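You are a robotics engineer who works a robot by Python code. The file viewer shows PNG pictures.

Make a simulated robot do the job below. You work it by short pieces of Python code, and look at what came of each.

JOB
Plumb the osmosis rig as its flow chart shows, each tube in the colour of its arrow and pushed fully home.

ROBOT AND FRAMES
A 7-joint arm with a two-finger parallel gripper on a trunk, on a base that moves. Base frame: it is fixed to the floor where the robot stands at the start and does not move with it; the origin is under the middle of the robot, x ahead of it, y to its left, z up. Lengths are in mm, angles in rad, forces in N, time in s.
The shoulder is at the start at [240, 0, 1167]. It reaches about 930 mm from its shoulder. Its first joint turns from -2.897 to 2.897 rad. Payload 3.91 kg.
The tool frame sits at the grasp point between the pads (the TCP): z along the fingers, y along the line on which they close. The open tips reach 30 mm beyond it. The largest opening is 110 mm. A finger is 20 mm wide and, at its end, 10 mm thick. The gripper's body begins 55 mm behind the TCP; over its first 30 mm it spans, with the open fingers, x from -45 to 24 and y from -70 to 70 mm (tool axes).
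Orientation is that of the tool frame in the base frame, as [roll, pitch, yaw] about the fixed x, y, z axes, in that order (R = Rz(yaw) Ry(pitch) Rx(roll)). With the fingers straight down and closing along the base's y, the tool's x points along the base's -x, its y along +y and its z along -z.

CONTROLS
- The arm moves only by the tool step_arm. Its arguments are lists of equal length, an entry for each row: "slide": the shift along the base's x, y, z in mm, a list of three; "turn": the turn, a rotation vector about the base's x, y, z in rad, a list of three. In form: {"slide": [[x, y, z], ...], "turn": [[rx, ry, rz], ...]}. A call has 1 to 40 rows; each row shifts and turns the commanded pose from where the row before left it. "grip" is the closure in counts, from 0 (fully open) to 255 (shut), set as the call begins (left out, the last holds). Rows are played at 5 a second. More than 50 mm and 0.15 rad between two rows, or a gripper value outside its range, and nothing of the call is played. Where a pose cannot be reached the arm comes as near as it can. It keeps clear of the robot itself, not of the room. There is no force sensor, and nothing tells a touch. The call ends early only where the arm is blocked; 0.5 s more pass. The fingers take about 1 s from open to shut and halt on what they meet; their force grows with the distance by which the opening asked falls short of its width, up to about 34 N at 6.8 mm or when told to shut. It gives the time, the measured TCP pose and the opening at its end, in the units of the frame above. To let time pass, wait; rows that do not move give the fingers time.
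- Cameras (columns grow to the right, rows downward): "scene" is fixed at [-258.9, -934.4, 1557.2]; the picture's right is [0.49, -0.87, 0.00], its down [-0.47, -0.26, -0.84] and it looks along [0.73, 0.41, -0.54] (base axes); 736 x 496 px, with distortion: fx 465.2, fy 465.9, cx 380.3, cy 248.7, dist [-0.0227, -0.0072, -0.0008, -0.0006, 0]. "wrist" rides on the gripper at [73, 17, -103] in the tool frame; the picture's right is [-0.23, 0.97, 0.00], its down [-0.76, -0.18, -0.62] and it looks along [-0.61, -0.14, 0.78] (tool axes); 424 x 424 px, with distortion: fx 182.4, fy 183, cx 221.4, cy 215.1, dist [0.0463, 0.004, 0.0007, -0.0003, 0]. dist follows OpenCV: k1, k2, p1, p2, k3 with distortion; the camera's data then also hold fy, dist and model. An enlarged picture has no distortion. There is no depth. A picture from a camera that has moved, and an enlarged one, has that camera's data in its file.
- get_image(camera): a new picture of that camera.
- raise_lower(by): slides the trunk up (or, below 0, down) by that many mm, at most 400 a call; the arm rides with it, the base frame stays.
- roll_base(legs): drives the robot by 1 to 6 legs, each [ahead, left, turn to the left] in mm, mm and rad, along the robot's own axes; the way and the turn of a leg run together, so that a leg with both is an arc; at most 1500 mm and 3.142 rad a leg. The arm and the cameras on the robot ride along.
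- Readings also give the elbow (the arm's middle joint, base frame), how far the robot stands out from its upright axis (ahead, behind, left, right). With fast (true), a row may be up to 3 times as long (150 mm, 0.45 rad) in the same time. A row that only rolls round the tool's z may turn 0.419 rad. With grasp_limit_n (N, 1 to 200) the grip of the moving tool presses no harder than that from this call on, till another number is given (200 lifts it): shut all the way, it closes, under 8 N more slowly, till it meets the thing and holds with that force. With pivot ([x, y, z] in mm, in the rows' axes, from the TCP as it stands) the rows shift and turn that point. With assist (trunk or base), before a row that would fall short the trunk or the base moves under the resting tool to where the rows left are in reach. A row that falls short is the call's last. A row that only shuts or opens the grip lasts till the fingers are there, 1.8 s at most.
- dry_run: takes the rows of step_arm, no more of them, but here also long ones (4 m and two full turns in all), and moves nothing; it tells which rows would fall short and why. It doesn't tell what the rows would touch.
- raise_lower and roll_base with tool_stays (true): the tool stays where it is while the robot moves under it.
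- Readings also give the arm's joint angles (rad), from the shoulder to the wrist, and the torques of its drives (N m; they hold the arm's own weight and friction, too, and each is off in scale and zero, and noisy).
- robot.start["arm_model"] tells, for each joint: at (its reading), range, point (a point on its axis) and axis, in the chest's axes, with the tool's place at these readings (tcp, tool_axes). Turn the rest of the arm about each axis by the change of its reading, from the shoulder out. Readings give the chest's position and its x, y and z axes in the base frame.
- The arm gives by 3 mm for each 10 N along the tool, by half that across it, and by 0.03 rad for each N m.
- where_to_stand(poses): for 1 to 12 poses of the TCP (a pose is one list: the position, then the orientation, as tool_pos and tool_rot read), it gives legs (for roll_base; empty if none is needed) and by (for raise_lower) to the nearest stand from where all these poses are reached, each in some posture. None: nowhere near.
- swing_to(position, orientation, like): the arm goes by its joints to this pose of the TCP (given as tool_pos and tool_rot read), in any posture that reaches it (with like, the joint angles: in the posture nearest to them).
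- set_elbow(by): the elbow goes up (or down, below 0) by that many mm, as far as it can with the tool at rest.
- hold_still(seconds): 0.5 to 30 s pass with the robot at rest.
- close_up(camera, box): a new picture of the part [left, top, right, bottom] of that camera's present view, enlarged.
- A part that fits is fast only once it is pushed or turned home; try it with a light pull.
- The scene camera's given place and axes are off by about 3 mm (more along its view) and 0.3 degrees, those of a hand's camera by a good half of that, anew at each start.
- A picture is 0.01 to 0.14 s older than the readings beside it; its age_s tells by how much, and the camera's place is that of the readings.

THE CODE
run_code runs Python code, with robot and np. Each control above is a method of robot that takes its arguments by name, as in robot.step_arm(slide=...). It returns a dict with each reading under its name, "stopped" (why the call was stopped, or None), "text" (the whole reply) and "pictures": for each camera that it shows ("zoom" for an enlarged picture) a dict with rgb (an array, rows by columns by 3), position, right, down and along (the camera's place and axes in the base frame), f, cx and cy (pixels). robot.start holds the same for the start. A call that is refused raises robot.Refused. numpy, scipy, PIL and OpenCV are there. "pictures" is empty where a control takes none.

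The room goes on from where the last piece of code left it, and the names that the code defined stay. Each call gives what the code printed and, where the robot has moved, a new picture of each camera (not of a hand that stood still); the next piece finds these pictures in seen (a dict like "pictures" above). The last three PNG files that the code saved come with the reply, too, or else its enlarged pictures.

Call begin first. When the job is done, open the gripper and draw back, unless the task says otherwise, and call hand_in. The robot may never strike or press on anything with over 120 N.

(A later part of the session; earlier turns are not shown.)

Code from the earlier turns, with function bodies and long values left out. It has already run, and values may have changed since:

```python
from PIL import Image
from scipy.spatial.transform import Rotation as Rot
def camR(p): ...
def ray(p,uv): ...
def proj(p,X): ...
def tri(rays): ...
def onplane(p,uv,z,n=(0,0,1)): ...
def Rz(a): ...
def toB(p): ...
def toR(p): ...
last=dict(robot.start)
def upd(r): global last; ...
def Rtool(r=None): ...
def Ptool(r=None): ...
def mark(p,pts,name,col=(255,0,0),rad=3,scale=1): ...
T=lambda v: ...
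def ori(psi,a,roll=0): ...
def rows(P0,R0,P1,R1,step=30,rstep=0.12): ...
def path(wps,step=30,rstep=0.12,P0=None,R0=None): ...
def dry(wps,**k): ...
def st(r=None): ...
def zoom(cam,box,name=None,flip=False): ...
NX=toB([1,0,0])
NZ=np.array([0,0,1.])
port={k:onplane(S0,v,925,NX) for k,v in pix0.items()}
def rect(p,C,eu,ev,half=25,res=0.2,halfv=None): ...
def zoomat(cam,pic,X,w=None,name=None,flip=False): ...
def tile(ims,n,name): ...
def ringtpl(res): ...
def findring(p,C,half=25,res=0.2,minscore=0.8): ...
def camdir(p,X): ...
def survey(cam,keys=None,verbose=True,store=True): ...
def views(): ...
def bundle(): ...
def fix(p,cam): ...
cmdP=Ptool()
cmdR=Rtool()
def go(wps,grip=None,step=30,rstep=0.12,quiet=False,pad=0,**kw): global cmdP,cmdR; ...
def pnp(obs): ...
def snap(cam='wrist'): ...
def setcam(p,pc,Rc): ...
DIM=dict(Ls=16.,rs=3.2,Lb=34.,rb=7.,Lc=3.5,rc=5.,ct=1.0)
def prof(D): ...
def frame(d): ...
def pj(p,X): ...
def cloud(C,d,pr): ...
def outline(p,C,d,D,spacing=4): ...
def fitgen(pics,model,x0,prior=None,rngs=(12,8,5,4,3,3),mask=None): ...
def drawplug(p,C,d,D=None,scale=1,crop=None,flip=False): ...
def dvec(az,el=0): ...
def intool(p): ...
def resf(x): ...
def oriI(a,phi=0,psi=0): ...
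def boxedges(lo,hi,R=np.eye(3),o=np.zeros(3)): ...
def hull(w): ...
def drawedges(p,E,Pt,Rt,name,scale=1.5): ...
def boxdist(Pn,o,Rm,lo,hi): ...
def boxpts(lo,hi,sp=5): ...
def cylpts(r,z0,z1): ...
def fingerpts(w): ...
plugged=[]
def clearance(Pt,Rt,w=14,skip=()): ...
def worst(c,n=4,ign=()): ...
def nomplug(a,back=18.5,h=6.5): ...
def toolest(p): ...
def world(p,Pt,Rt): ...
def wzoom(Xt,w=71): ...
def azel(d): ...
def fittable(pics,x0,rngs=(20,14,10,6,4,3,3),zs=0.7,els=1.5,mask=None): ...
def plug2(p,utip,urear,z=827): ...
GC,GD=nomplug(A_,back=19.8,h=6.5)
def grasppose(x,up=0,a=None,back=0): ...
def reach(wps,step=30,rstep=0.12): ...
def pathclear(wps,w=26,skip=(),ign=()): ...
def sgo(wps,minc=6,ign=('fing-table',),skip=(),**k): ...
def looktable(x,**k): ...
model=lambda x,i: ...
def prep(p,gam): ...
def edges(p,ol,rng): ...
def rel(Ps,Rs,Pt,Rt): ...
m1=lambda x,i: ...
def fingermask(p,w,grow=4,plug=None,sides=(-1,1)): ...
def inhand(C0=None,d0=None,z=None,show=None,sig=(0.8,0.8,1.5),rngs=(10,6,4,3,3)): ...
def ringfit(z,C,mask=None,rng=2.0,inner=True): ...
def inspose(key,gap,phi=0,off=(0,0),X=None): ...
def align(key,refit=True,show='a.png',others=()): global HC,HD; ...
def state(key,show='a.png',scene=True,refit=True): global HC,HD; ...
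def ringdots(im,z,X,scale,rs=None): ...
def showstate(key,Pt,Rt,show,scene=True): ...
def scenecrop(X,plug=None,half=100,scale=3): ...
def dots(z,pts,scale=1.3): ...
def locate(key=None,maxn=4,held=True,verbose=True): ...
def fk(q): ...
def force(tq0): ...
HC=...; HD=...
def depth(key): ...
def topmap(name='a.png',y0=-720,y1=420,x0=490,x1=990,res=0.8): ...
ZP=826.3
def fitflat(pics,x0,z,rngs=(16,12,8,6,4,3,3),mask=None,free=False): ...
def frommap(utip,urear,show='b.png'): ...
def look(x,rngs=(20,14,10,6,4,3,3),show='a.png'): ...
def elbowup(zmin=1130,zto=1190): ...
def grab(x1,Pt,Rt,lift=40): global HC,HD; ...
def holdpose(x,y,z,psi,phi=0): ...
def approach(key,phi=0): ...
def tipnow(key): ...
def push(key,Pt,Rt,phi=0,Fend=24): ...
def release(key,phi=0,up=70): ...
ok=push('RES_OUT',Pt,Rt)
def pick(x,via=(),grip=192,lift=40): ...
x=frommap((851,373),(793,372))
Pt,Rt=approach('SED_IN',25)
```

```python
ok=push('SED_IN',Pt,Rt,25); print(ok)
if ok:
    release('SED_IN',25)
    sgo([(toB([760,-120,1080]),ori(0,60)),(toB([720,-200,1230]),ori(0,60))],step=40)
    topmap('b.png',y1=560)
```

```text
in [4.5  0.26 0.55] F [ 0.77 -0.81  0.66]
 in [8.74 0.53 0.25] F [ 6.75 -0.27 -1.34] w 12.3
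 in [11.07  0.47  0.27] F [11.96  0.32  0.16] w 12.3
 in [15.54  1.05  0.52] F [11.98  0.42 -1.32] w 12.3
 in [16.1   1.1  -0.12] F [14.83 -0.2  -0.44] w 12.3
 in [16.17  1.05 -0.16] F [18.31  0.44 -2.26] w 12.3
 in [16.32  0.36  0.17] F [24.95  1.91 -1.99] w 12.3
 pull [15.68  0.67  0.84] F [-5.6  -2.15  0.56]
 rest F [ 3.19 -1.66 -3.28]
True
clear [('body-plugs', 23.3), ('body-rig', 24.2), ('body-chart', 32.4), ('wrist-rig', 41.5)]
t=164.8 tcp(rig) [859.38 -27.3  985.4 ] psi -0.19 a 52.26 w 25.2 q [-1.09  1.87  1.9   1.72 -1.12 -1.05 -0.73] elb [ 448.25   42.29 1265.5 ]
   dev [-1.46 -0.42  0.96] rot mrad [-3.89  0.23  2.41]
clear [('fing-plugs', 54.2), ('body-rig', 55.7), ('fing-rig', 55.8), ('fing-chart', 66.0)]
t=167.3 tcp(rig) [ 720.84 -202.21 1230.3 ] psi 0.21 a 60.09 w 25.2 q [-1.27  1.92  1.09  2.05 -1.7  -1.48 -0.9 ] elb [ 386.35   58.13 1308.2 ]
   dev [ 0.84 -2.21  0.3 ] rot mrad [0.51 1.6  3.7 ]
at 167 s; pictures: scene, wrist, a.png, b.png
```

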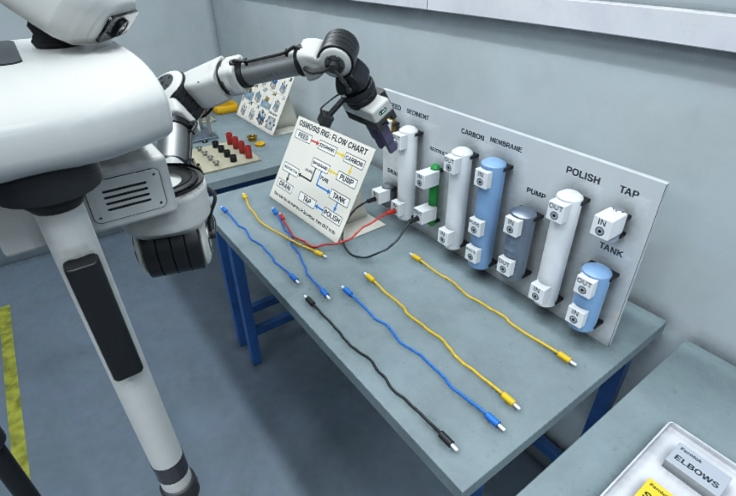

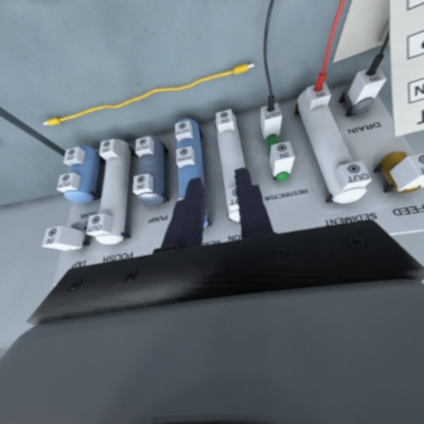

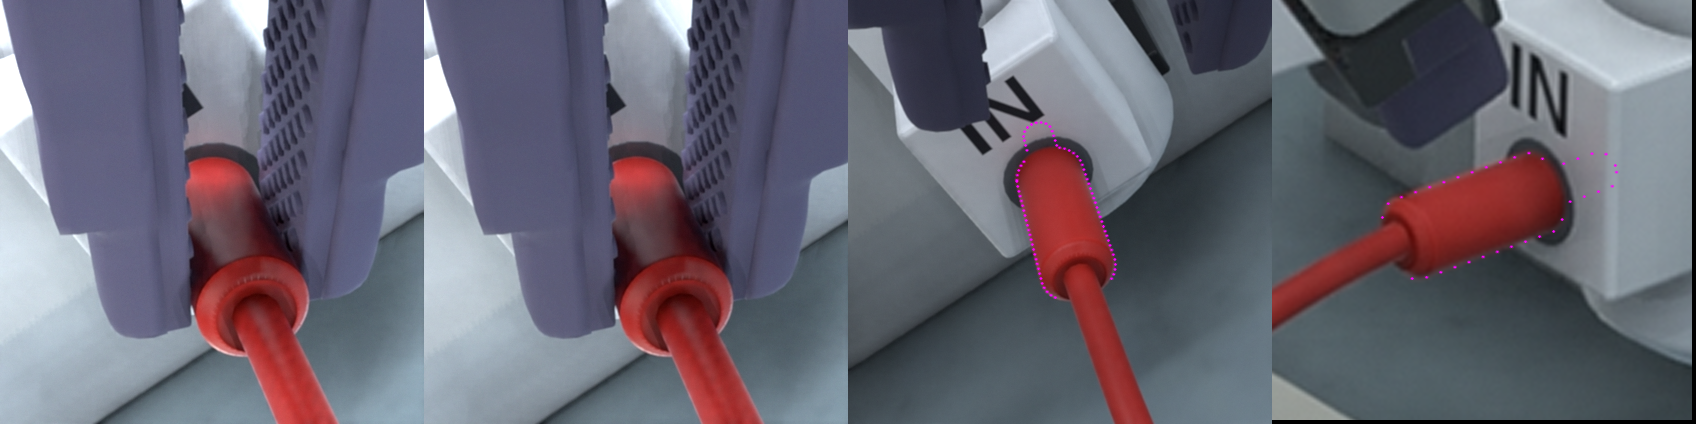

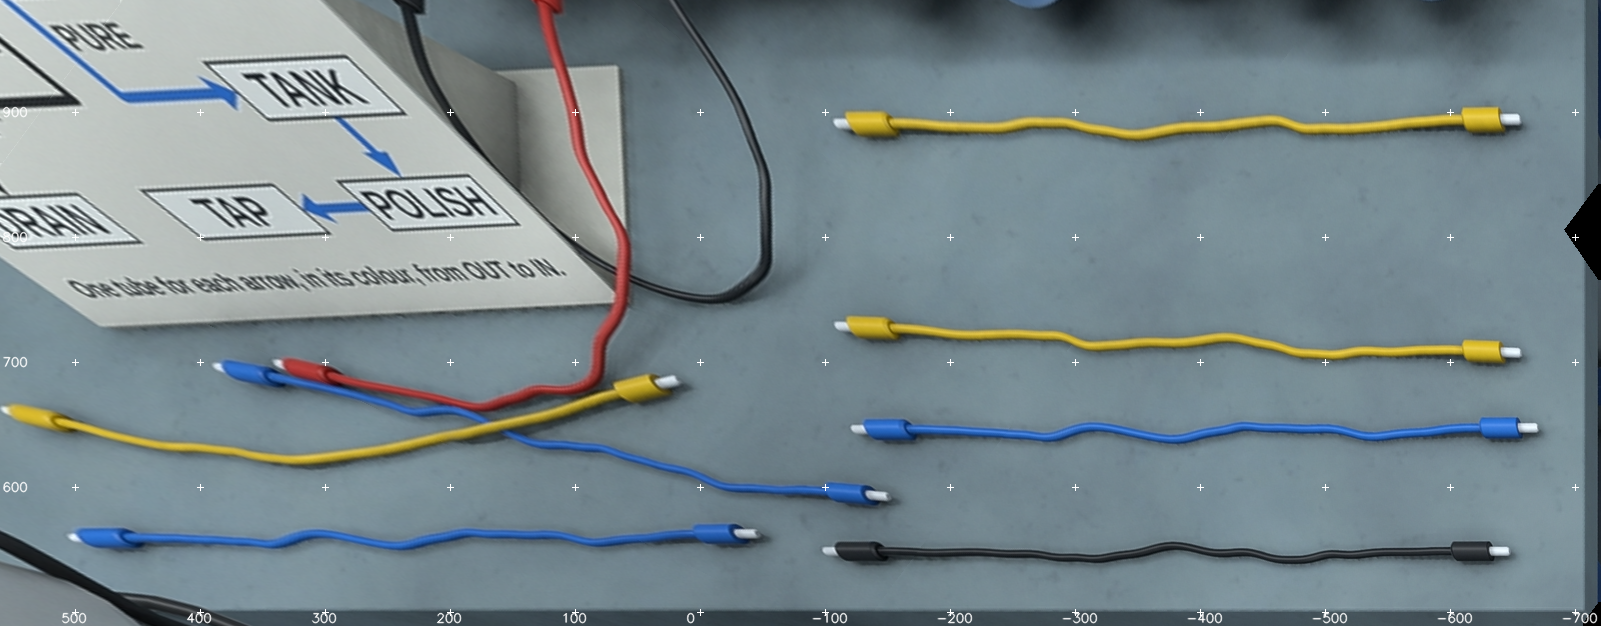

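```python
def tippose(x,y,z,psi=0,a=60):
    R_=ori(psi,a); return toB([x,y,z])-R_@np.array([10,0,30.]),R_
def drag(x0,y0,x1,y1,psi=0,via=(),h=1.5,a=60):
    sgo(list(via)+[tippose(x0-25,y0,900,psi,a),tippose(x0,y0,850,psi,a)],grip=255,pad=1,quiet=True)
    elbowup()
    Pt,Rt=toolest(wzoom(GC))
    dP=cmdP-Pt; dP[:2]=np.clip(dP[:2],-3,3); dR=cmdR@Rt.T
    f=lambda p:(p[0]+dP,dR@p[1])
    sgo([f(tippose(x0,y0,ZP-7+h,psi,a)),f(tippose(x1,y1,ZP-7+h+0.5,psi,a)),f(tippose(x1+12,y1,835,psi,a)),f(tippose(x1+12,y1,900,psi,a))],step=12,pad=1,minc=5)
drag(906,-150,790,-150,psi=8,via=[(toB([760,-200,1050]),ori(0,60))])
drag(909,-620,790,-610,psi=-5)
sgo([(toB([720,-200,1230]),ori(0,60))],step=40)
topmap('a.png')
```

```text
clear [('body-plugs', 14.1), ('fing-rig', 14.9), ('fing-plugs', 22.4), ('body-rig', 25.5)]
clear [('body-plugs', 2.8), ('body-rig', 12.8), ('fing-rig', 15.5), ('wrist-plugs', 34.4)]
Traceback (most recent call last):
  File "code53", line 11, in <module>
    drag(906,-150,790,-150,psi=8,via=[(toB([760,-200,1050]),ori(0,60))])
    ~~~~^^^^^^^^^^^^^^^^^^^^^^^^^^^^^^^^^^^^^^^^^^^^^^^^^^^^^^^^^^^^^^^^
  File "code53", line 10, in drag
    sgo([f(tippose(x0,y0,ZP-7+h,psi,a)),f(tippose(x1,y1,ZP-7+h+0.5,psi,a)),f(tippose(x1+12,y1,835,psi,a)),f(tippose(x1+12,y1,900,psi,a))],step=12,pad=1,minc=5)
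    ~~~^^^^^^^^^^^^^^^^^^^^^^^^^^^^^^^^^^^^^^^^^^^^^^^^^^^^^^^^^^^^^^^^^^^^^^^^^^^^^^^^^^^^^^^^^^^^^^^^^^^^^^^^^^^^^^^^^^^^^^^^^^^^^^^^^^^^^^^^^^^^^^^^^^^^^^^^
  File "code26", line 43, in sgo
    if c[0][1]<minc: raise RuntimeError('too close')
                     ^^^^^^^^^^^^^^^^^^^^^^^^^^^^^^^
RuntimeError: too close
at 171 s; pictures: scene, wrist, 636_zoom.png
```

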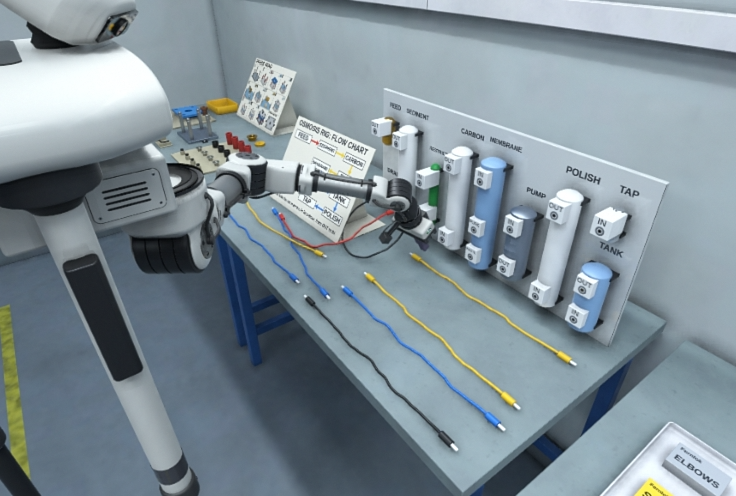

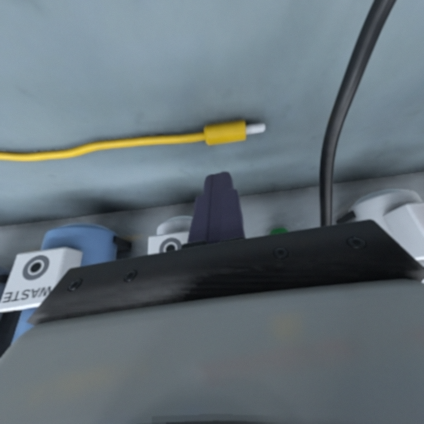

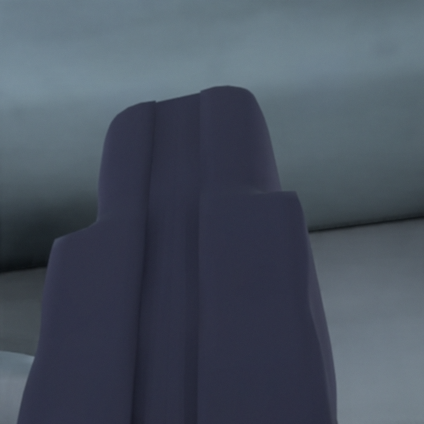

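```python
def drag(x0,y0,x1,y1,psi=0,via=None,h=1.5,a=60):
    sgo(([] if via is None else list(via)+[tippose(x0-25,y0,900,psi,a)])+[tippose(x0,y0,850,psi,a)],grip=255,pad=1,quiet=True)
    elbowup()
    Pt,Rt=toolest(wzoom(GC))
    dP=cmdP-Pt; dP[:2]=np.clip(dP[:2],-3,3); dR=cmdR@Rt.T
    f=lambda p:(p[0]+dP,dR@p[1])
    sgo([f(tippose(x0,y0,ZP-7+h,psi,a)),f(tippose(x1,y1,ZP-7+h+0.5,psi,a)),f(tippose(x1+12,y1,835,psi,a)),f(tippose(x1+12,y1,900,psi,a))],step=12,pad=1,minc=5)
drag(904,-170,790,-176,psi=8)
drag(909,-622,790,-612,psi=-5,via=[])
sgo([(toB([720,-200,1230]),ori(0,60))],step=40)
topmap('a.png')
```

```text
clear [('body-plugs', 14.1), ('fing-rig', 18.4), ('body-rig', 25.5), ('fing-plugs', 37.3)]
t=172.5 tcp(rig) [ 894.72 -171.35  883.1 ] psi 7.88 a 60.09 w 0.0 q [-0.88  1.68  1.94  1.61 -1.18 -0.89 -1.09] elb [ 514.6     2.42 1187.5 ]
   dev [-3.   -0.47  2.12]
clear [('body-rig', 13.5), ('fing-rig', 17.6), ('body-plugs', 18.4), ('wrist-rig', 46.2)]
t=177.7 tcp(rig) [ 797.26 -177.26  929.  ] psi 8.46 a 59.80 w 0.0 q [-1.08  1.82  1.88  2.02 -1.12 -0.97 -1.29] elb [ 450.9    43.24 1238.2 ]
   dev [-1.17 -0.58  0.11] rot mrad [-4.1  -0.95  4.71]
clear [('fing-rig', 13.1), ('body-rig', 16.2), ('wrist-rig', 37.8), ('fing-plugs', 94.3)]
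clear [('body-rig', 9.0), ('fing-rig', 13.3), ('wrist-rig', 36.5), ('cam-table', 64.6)]
t=186.7 tcp(rig) [ 796.98 -611.89  931.2 ] psi -5.03 a 60.15 w 0.0 q [-0.07  1.67  1.83  1.55 -1.13 -1.25 -1.52] elb [ 617.22 -259.97 1197.1 ]
   dev [-1.24  1.07  2.49] rot mrad [-1.04  1.68  3.93]
clear [('fing-rig', 105.8), ('body-rig', 116.0), ('cam-table', 143.8), ('wrist-rig', 143.8)]
t=190.3 tcp(rig) [ 719.14 -200.33 1233.7 ] psi -0.02 a 59.92 w 0.0 q [-1.25  1.89  1.06  2.04 -1.69 -1.52 -0.89] elb [ 394.07   61.2  1292.4 ]
   dev [-0.86 -0.33  3.7 ] rot mrad [ 0.35 -1.4  -0.39]
at 190 s; pictures: scene, wrist, a.png
```

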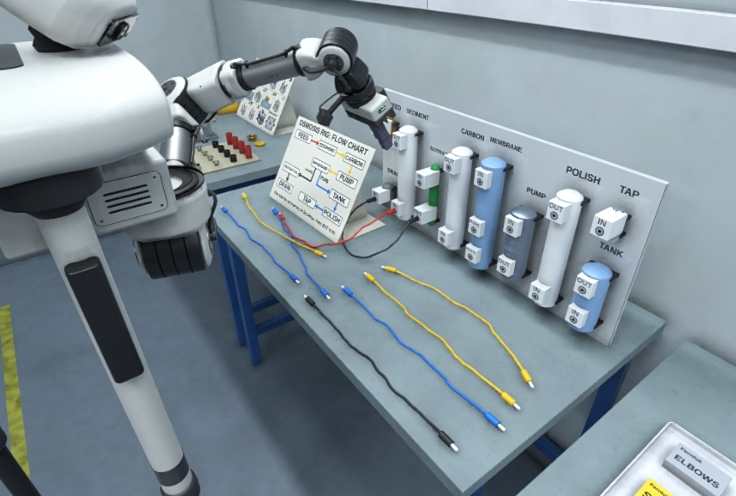

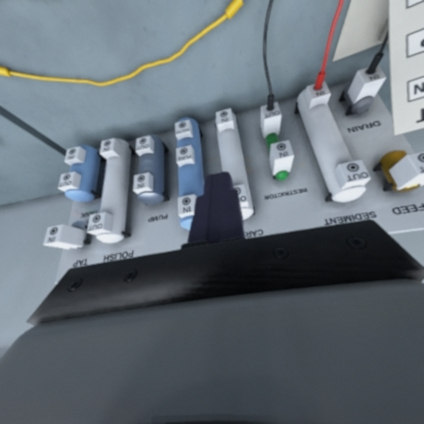

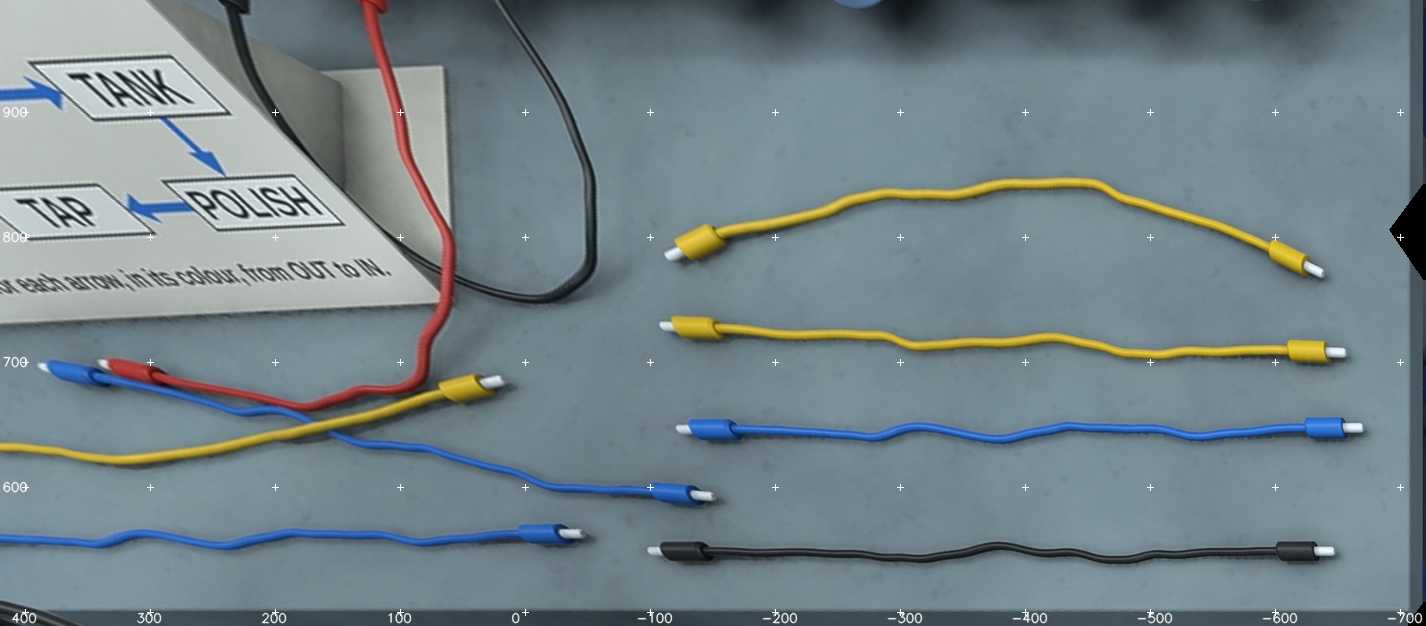

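```python
def place(x,y,psi,via=(),grip=200):
    sgo(list(via)+[holdpose(x,y,850,psi)],step=25,pad=1,quiet=True)
    elbowup()
    Pt,Rt=toolest(wzoom(GC))
    go([rel(*holdpose(x,y,ZP+1.2,psi),Pt,Rt)],step=8,pad=1,quiet=True)
    go([(cmdP,None)],grip=grip,pad=2,quiet=True)
    go([(cmdP+NZ*25,None),(cmdP+NZ*80,None)],step=15)
x=frommap((666,257),(724,234))
pick(x,via=[(toB([760,-200,1050]),ori(60,60))])
place(684,-92,90,via=[holdpose(760,-120,900,100),holdpose(684,-92,890,90)])
```

```text
scene plug [ 788.39 -130.37  827.    115.68    0.  ] [(51, 0.34)] init [ 789.07 -131.29  827.    111.63    0.  ]
clear [('wrist-rig', 25.0), ('body-rig', 49.3), ('body-plugs', 54.6), ('cam-rig', 69.3)]
t=195.3 tcp(rig) [ 801.1  -157.66  877.7 ] psi 115.75 a 59.80 w 26.8 q [-0.64  1.67  2.    1.4  -1.54 -1.66 -2.76] elb [ 565.44  -61.32 1190.1 ]
   dev [-0.78  0.77  1.22] rot mrad [ 4.79 -2.1   1.38]
plug [ 789.66 -129.78  826.3   115.5     0.  ] [(111, 0.33)] free [ 789.92 -130.63  827.    115.37   -0.94] [(110, 0.19)]
plug [ 788.95 -129.38  826.3   115.51    0.  ] [(108, 0.33)] free [ 789.25 -130.33  826.97  115.47   -0.84] [(107, 0.33)]
touch F [-0.21  0.22  0.07]
width 12.5
t=199.2 tcp(rig) [ 799.28 -152.78  891.3 ] psi 115.38 a 60.09 w 12.5 q [-0.66  1.69  1.98  1.42 -1.54 -1.66 -2.75] elb [ 562.21  -54.98 1197.1 ]
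   dev [-2.39  1.59  2.93] rot mrad [ 1.71 -0.48 -0.94]
inhand along,up,pitch,y,yaw [-0.49  0.38  1.13  0.36  0.69] [(49, 0.23)]
clear [('wrist-rig', 34.2), ('body-rig', 52.9), ('body-plugs', 55.4), ('cam-rig', 72.0)]
t=205.1 tcp(rig) [ 684.39 -117.51  931.3 ] psi 89.74 a 60.15 w 23.6 q [-1.02  1.9   1.93  2.07 -1.41 -1.54 -2.6 ] elb [ 464.8    25.53 1267.5 ]
   dev [-0.1  -0.1   1.85] rot mrad [-0.18 -4.75  0.9 ]
at 205 s; pictures: scene, wrist, b.png, a.png
```

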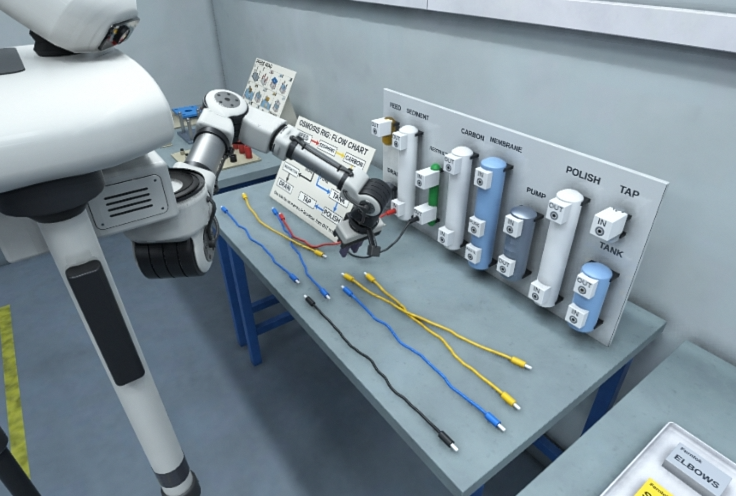

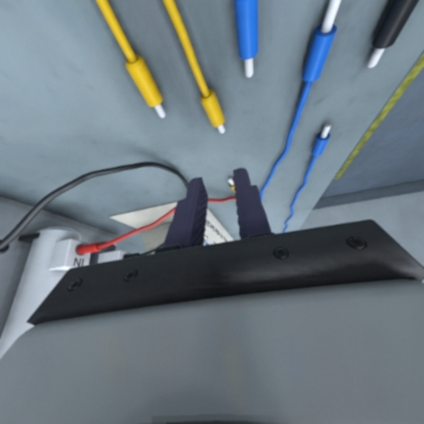

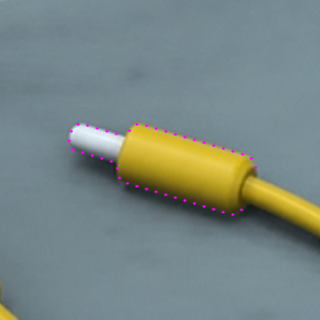

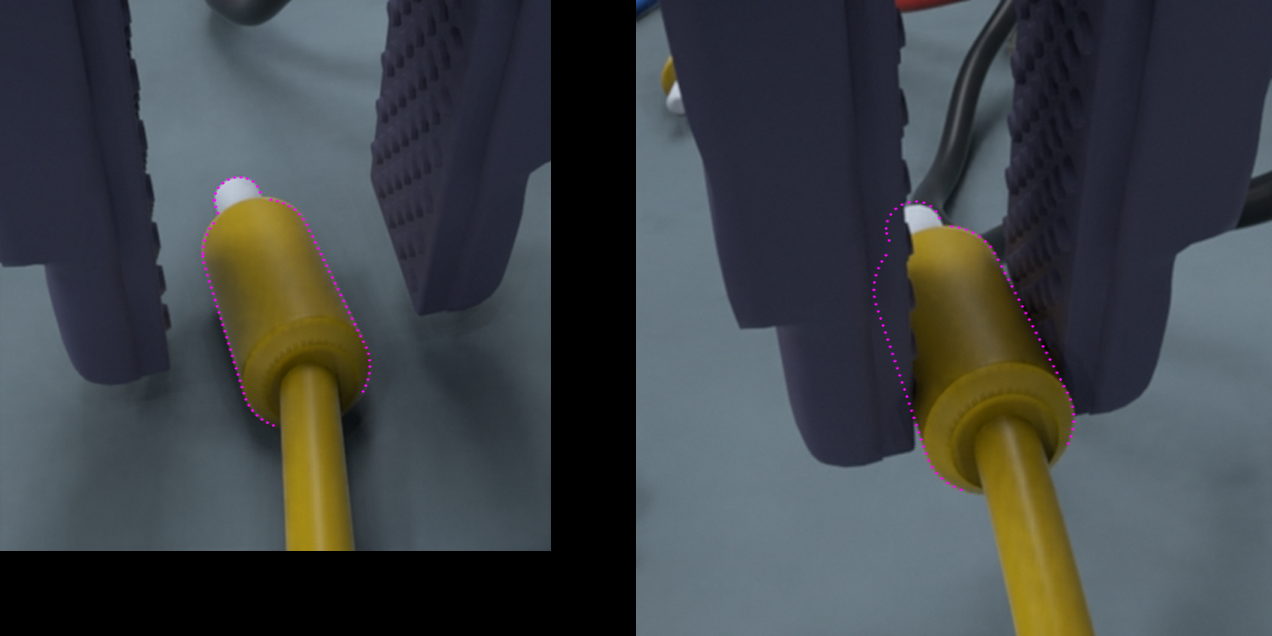

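```python
def state(key,show='a.png',scene=True,refit=True):
    global HC,HD
    if refit: HC,HD,_=inhand(sig=(0.7,0.6,1.2))
    Pt,Rt=locate(key); tip=Pt+Rt@(HC+HD*DIM['Ls'])
    print('  tip - port',toR(tip-port[key]),'az,el',np.round(azel(Rt@HD),2),'w',last['gripper_width'])
    if show: showstate(key,Pt,Rt,show,scene)
    return Pt,Rt
PARK=(toB([720,-200,1230]),ori(0,60))
sgo([(toB([720,-150,1080]),ori(40,60)),PARK],step=40)
topmap('a.png')
```

```text
clear [('cam-table', 144.7), ('body-table', 145.0), ('body-plugs', 163.4), ('fing-plugs', 167.8)]
t=208.4 tcp(rig) [ 719.32 -201.24 1233.1 ] psi -0.07 a 60.15 w 23.6 q [-1.24  1.87  1.04  2.04 -1.68 -1.55 -0.9 ] elb [ 397.45   60.71 1287.  ]
   dev [-0.68 -1.24  3.1 ] rot mrad [ 0.52  2.6  -1.3 ]
at 208 s; pictures: scene, wrist, a.png
```

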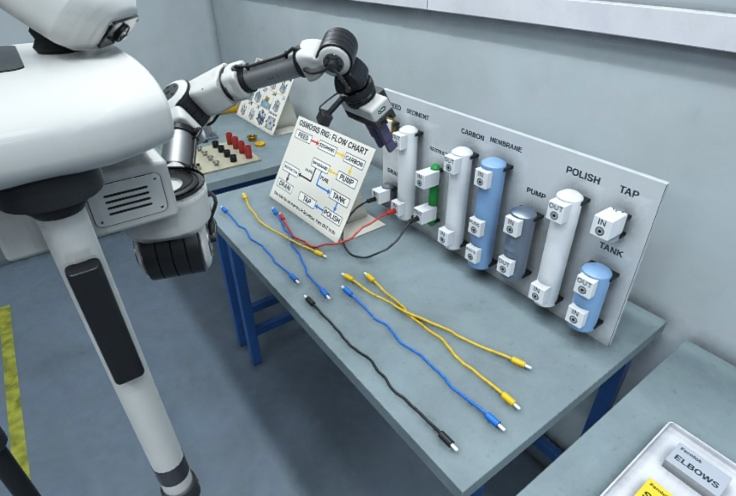

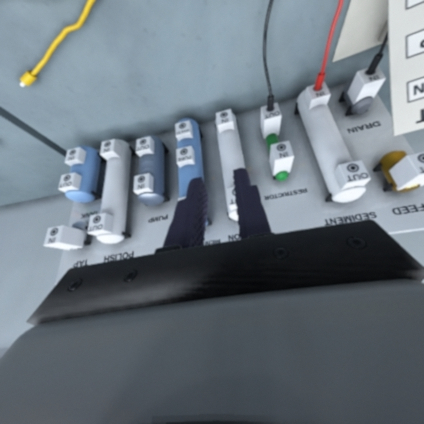

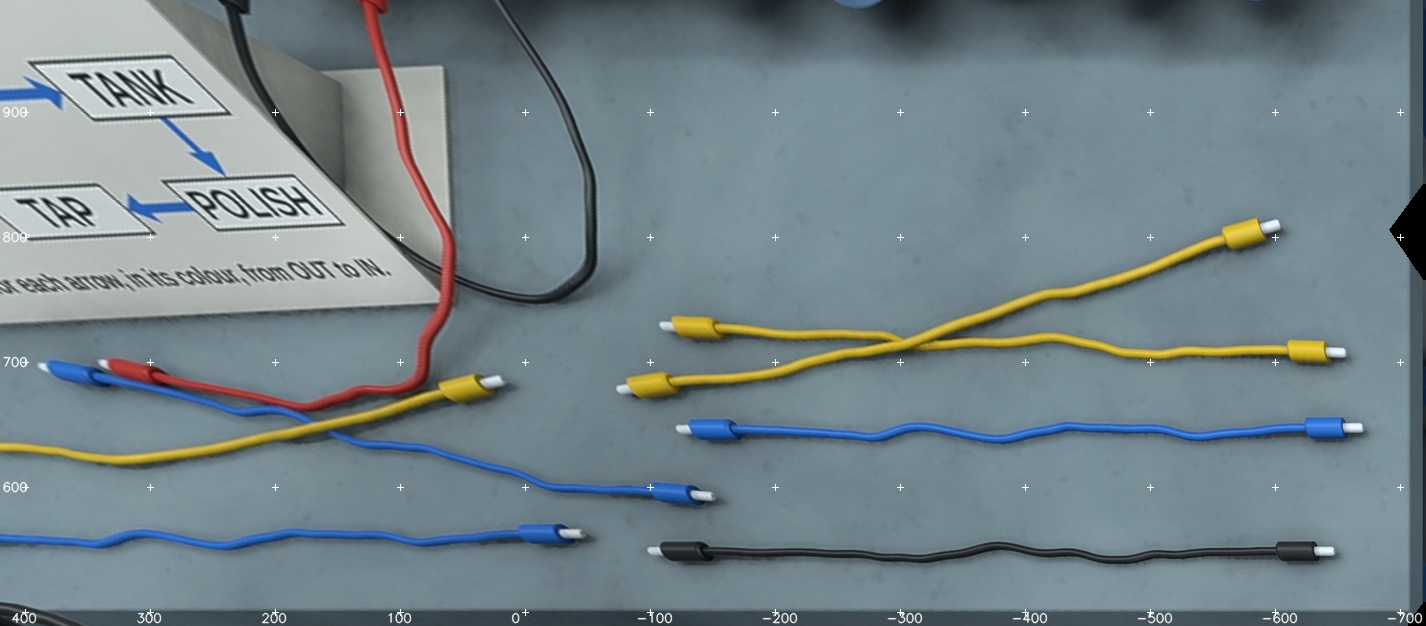

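```python
x=frommap((1280,226),(1225,239))
pick(x,via=[(toB([760,-400,1080]),ori(-50,60))])
place(677,-600,-90,via=[holdpose(780,-580,930,-80),holdpose(672,-585,930,-90)])
sgo([(toB([720,-400,1080]),ori(-50,60)),PARK],step=40)
topmap('a.png')
```

```text
scene plug [ 805.07 -590.38  827.    -74.42    0.  ] [(75, 0.61)] init [ 803.92 -590.31  827.    -76.7     0.  ]
clear [('body-rig', 80.9), ('cam-table', 91.4), ('body-table', 92.1), ('wrist-rig', 100.0)]
t=212.9 tcp(rig) [ 794.96 -561.55  877.3 ] psi -74.08 a 60.09 w 27.1 q [-0.41  1.34  1.62  1.56 -1.42 -1.    0.15] elb [ 595.91 -145.58 1079.  ]
   dev [-1.75 -1.17  0.82] rot mrad [0.93 2.6  6.05]
t=214.1 tcp(rig) [ 795.24 -561.21  877.4 ] psi -74.45 a 59.86 w 27.1 q [-0.33  1.69  1.97  1.56 -1.81 -0.66  0.19] elb [ 608.71 -165.52 1193.5 ]
   dev [-1.47 -0.82  0.92]
plug [ 804.86 -591.38  826.3   -74.21    0.  ] [(106, 0.26)] free [ 804.82 -591.01  826.59  -74.3    -0.92] [(105, 0.12)]
plug [ 805.77 -591.12  826.3   -74.11    0.  ] [(106, 0.29)] free [ 805.68 -590.53  826.67  -74.18   -0.35] [(105, 0.12)]
touch F [-0.54  0.85  0.3 ]
width 12.3
t=218.1 tcp(rig) [ 799.24 -564.58  890.4 ] psi -73.93 a 60.21 w 12.3 q [-0.32  1.69  1.96  1.55 -1.79 -0.67  0.16] elb [ 608.99 -168.89 1201.5 ]
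   dev [-0.61  1.04  1.32] rot mrad [0.93 2.49 7.07]
inhand along,up,pitch,y,yaw [-0.33  0.23  0.48  0.26  0.31] [(43, 0.18)]
clear [('body-rig', 80.7), ('cam-table', 89.2), ('body-table', 89.9), ('wrist-rig', 101.3)]
t=224.7 tcp(rig) [ 675.52 -575.36  934.2 ] psi -89.91 a 60.15 w 23.6 q [-0.41  1.8   1.89  1.9  -1.8  -0.69  0.2 ] elb [ 596.24 -140.63 1236.1 ]
   dev [-1.72 -0.36  2.31] rot mrad [ 3.72 -4.03  3.76]
clear [('cam-table', 146.7), ('body-table', 147.4), ('body-rig', 174.3), ('wrist-table', 174.8)]
t=228.1 tcp(rig) [ 717.68 -199.99 1230.8 ] psi -0.05 a 59.86 w 23.6 q [-1.26  1.89  1.07  2.05 -1.68 -1.51 -0.9 ] elb [ 388.82   58.99 1295.3 ]
   dev [-2.32  0.01  0.8 ] rot mrad [-3.97 -2.4  -0.89]
at 228 s; pictures: scene, wrist, b.png, a.png
```

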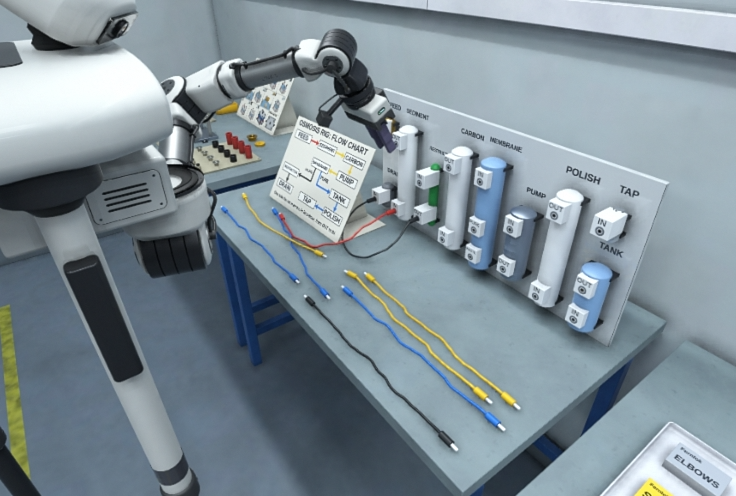

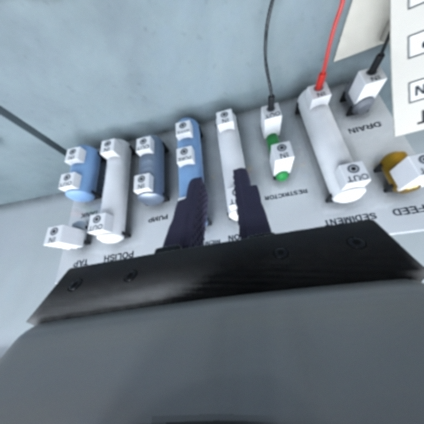

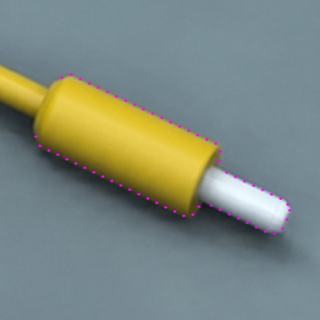

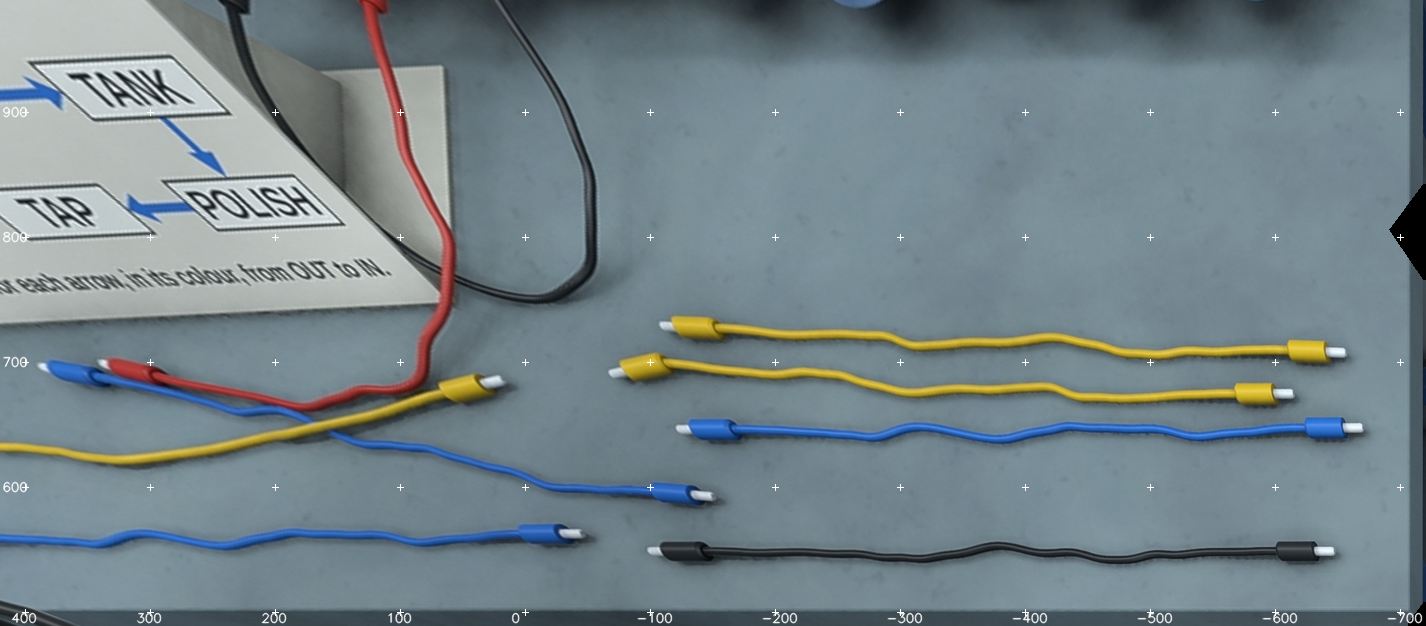

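```python
x=frommap((505,381),(443,392))
pick(x,via=[(toB([690,-50,1100]),ori(-50,60))])
Image.open('a.png').save('c.png')
sgo([holdpose(670,-60,920,-85),holdpose(690,-150,940,-70),holdpose(780,-205,935,-35),holdpose(860,-200,915,-8),inspose('CAR_IN',22)],step=20,rstep=0.1,pad=1)
Pt,Rt=approach('CAR_IN')
```

```text
scene plug [681.44  28.86 827.   -76.77   0.  ] [(45, 0.46)] init [680.64  30.72 827.   -79.94   0.  ]
clear [('fing-chart', 57.1), ('body-chart', 70.6), ('cam-table', 91.4), ('body-table', 92.1)]
t=232.1 tcp(rig) [675.23  61.2  878.8 ] psi -76.54 a 59.86 w 27.5 q [-1.55  1.15  1.38  1.48 -1.65 -1.64  1.43] elb [ 300.99   78.4  1023.7 ]
   dev [0.91 2.02 2.32] rot mrad [-2.02 -1.89  4.18]
t=233.7 tcp(rig) [676.23  61.64 880.2 ] psi -76.48 a 59.86 w 27.5 q [-1.49  1.7   1.98  1.49 -2.32 -1.15  1.64] elb [ 317.75  103.14 1187.7 ]
   dev [1.92 2.47 3.72]
plug [682.87  28.42 826.3  -76.37   0.  ] [(107, 0.49)] free [682.67  30.03 827.53 -76.53  -0.85] [(106, 0.14)]
plug [681.79  30.75 826.3  -76.56   0.  ] [(109, 0.4)] free [681.9   30.06 825.73 -76.58  -0.73] [(108, 0.24)]
touch F [ 0.59 -0.03 -0.85]
width 12.1
t=238.0 tcp(rig) [675.52  55.32 892.1 ] psi -76.45 a 60.03 w 12.1 q [-1.49  1.71  1.97  1.5  -2.32 -1.16  1.61] elb [ 318.98  101.6  1196.1 ]
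   dev [-0.64  0.46  1.83] rot mrad [-2.64  3.29  2.17]
inhand along,up,pitch,y,yaw [ 0.33 -0.86 -0.46  0.48  0.38] [(44, 0.18)]
clear [('fing-rig', 39.5), ('body-rig', 65.7), ('fing-chart', 69.3), ('body-chart', 75.9)]
t=243.5 tcp(rig) [ 864.25 -195.23  927.5 ] psi -0.40 a 59.35 w 12.1 q [-0.93  1.81  1.95  1.77 -1.25 -0.81 -1.04] elb [ 498.63   10.69 1243.  ]
   dev [-1.32  1.66  2.53] rot mrad [-2.28 -3.37 -0.23]
inhand along,up,pitch,y,yaw [ 0.03 -0.93 -0.2   0.39  0.17] [(45, 0.1)]
  locate CAR_IN(49: 0.8 -0.2) WASTE(270: 0.9 -0.0) PUMP_OUT(270: 1.2 0.0) shift [-0.15 -0.73  0.16]
  tip - port [-23.31   1.74   1.99] az,el [-0.3   0.39] w 12.1
inhand along,up,pitch,y,yaw [ 0.03 -0.79  0.12  0.45  0.3 ] [(47, 0.16)]
  locate CAR_IN(36: 0.7 1.3) WASTE(270: 1.5 1.5) PUMP_OUT(270: 2.5 1.4) shift [-1.1  -0.53 -0.77]
  tip - port [-1.94 -0.28  0.43] az,el [0.23 0.26] w 12.1
at 245 s; pictures: scene, wrist, b.png, c.png, a.png
```

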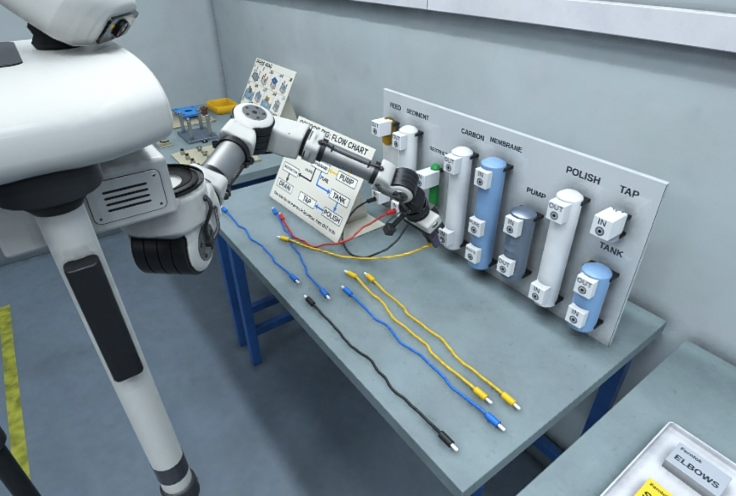

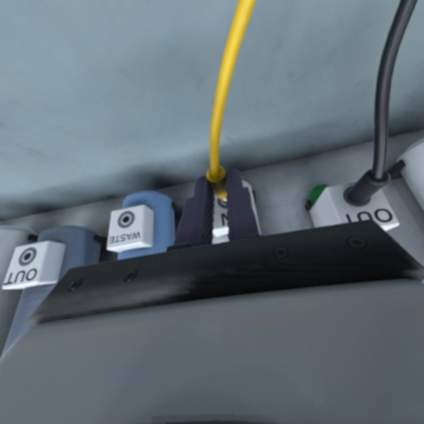

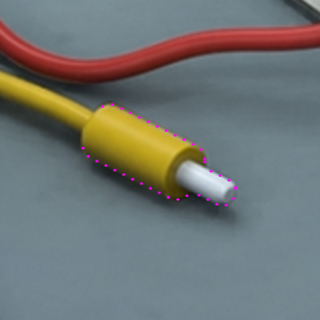

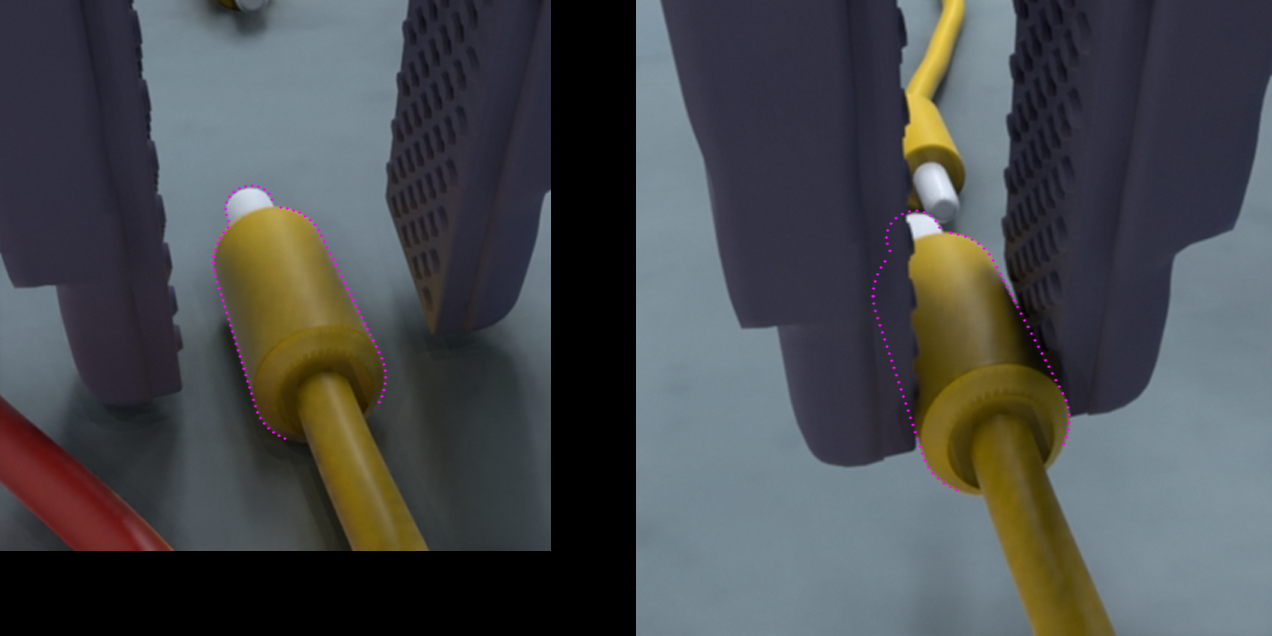

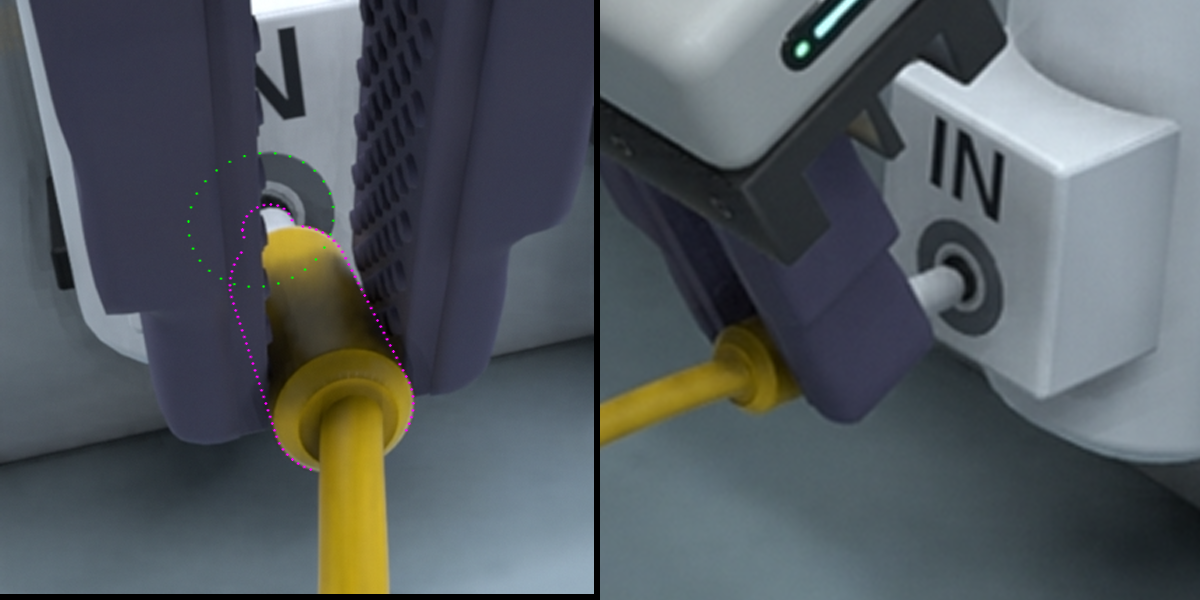

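```python
def finish(key,Pt,Rt,phi=0,y1=420,park=None):
    ok=push(key,Pt,Rt,phi); print('home',ok)
    if ok:
        release(key,phi)
        p=toR(cmdP); sgo([(toB([770,p[1],max(p[2]+60,1120)]),ori(0,60)),park or PARK],step=40,quiet=True)
        topmap('b.png',y1=y1)
finish('CAR_IN',Pt,Rt)
```

```text
in [3.25 0.36 0.75] F [ 3.04 -0.74 -0.32]
 in [7.81 0.36 0.73] F [ 5.34 -0.72 -0.5 ] w 12.1
 in [10.05  0.24  0.57] F [12.96 -1.23 -3.17] w 12.1
 in [14.67 -0.24  0.17] F [12.24 -1.46 -3.43] w 12.1
 in [14.78 -0.22  0.24] F [17.46 -2.1  -3.84] w 12.1
 in [14.42  0.16  0.42] F [19.76 -2.21 -0.13] w 12.1
 in [14.78 -0.37  0.03] F [24.36 -1.87 -0.58] w 12.0
 pull [15.26 -0.54  0.04] F [-0.92 -0.79 -0.59]
 pull [14.18  0.25  0.51] F [-7.62 -0.67  1.33]
 rest F [-2.02 -0.07  1.8 ]
home True
clear [('body-rig', 26.5), ('wrist-rig', 50.9), ('body-plugs', 62.2), ('fing-plugs', 70.5)]
t=257.3 tcp(rig) [ 857.12 -196.4   996.7 ] psi 0.01 a 60.15 w 26.4 q [-0.98  1.88  1.81  1.81 -1.39 -0.93 -0.96] elb [ 478.45   14.6  1271.6 ]
   dev [-1.83  1.98  3.68] rot mrad [-1.43 -0.7   5.59]
clear [('fing-plugs', 60.2), ('fing-rig', 60.3), ('body-rig', 64.8), ('wrist-rig', 82.0)]
at 259 s; pictures: scene, wrist, a.png, b.png
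```

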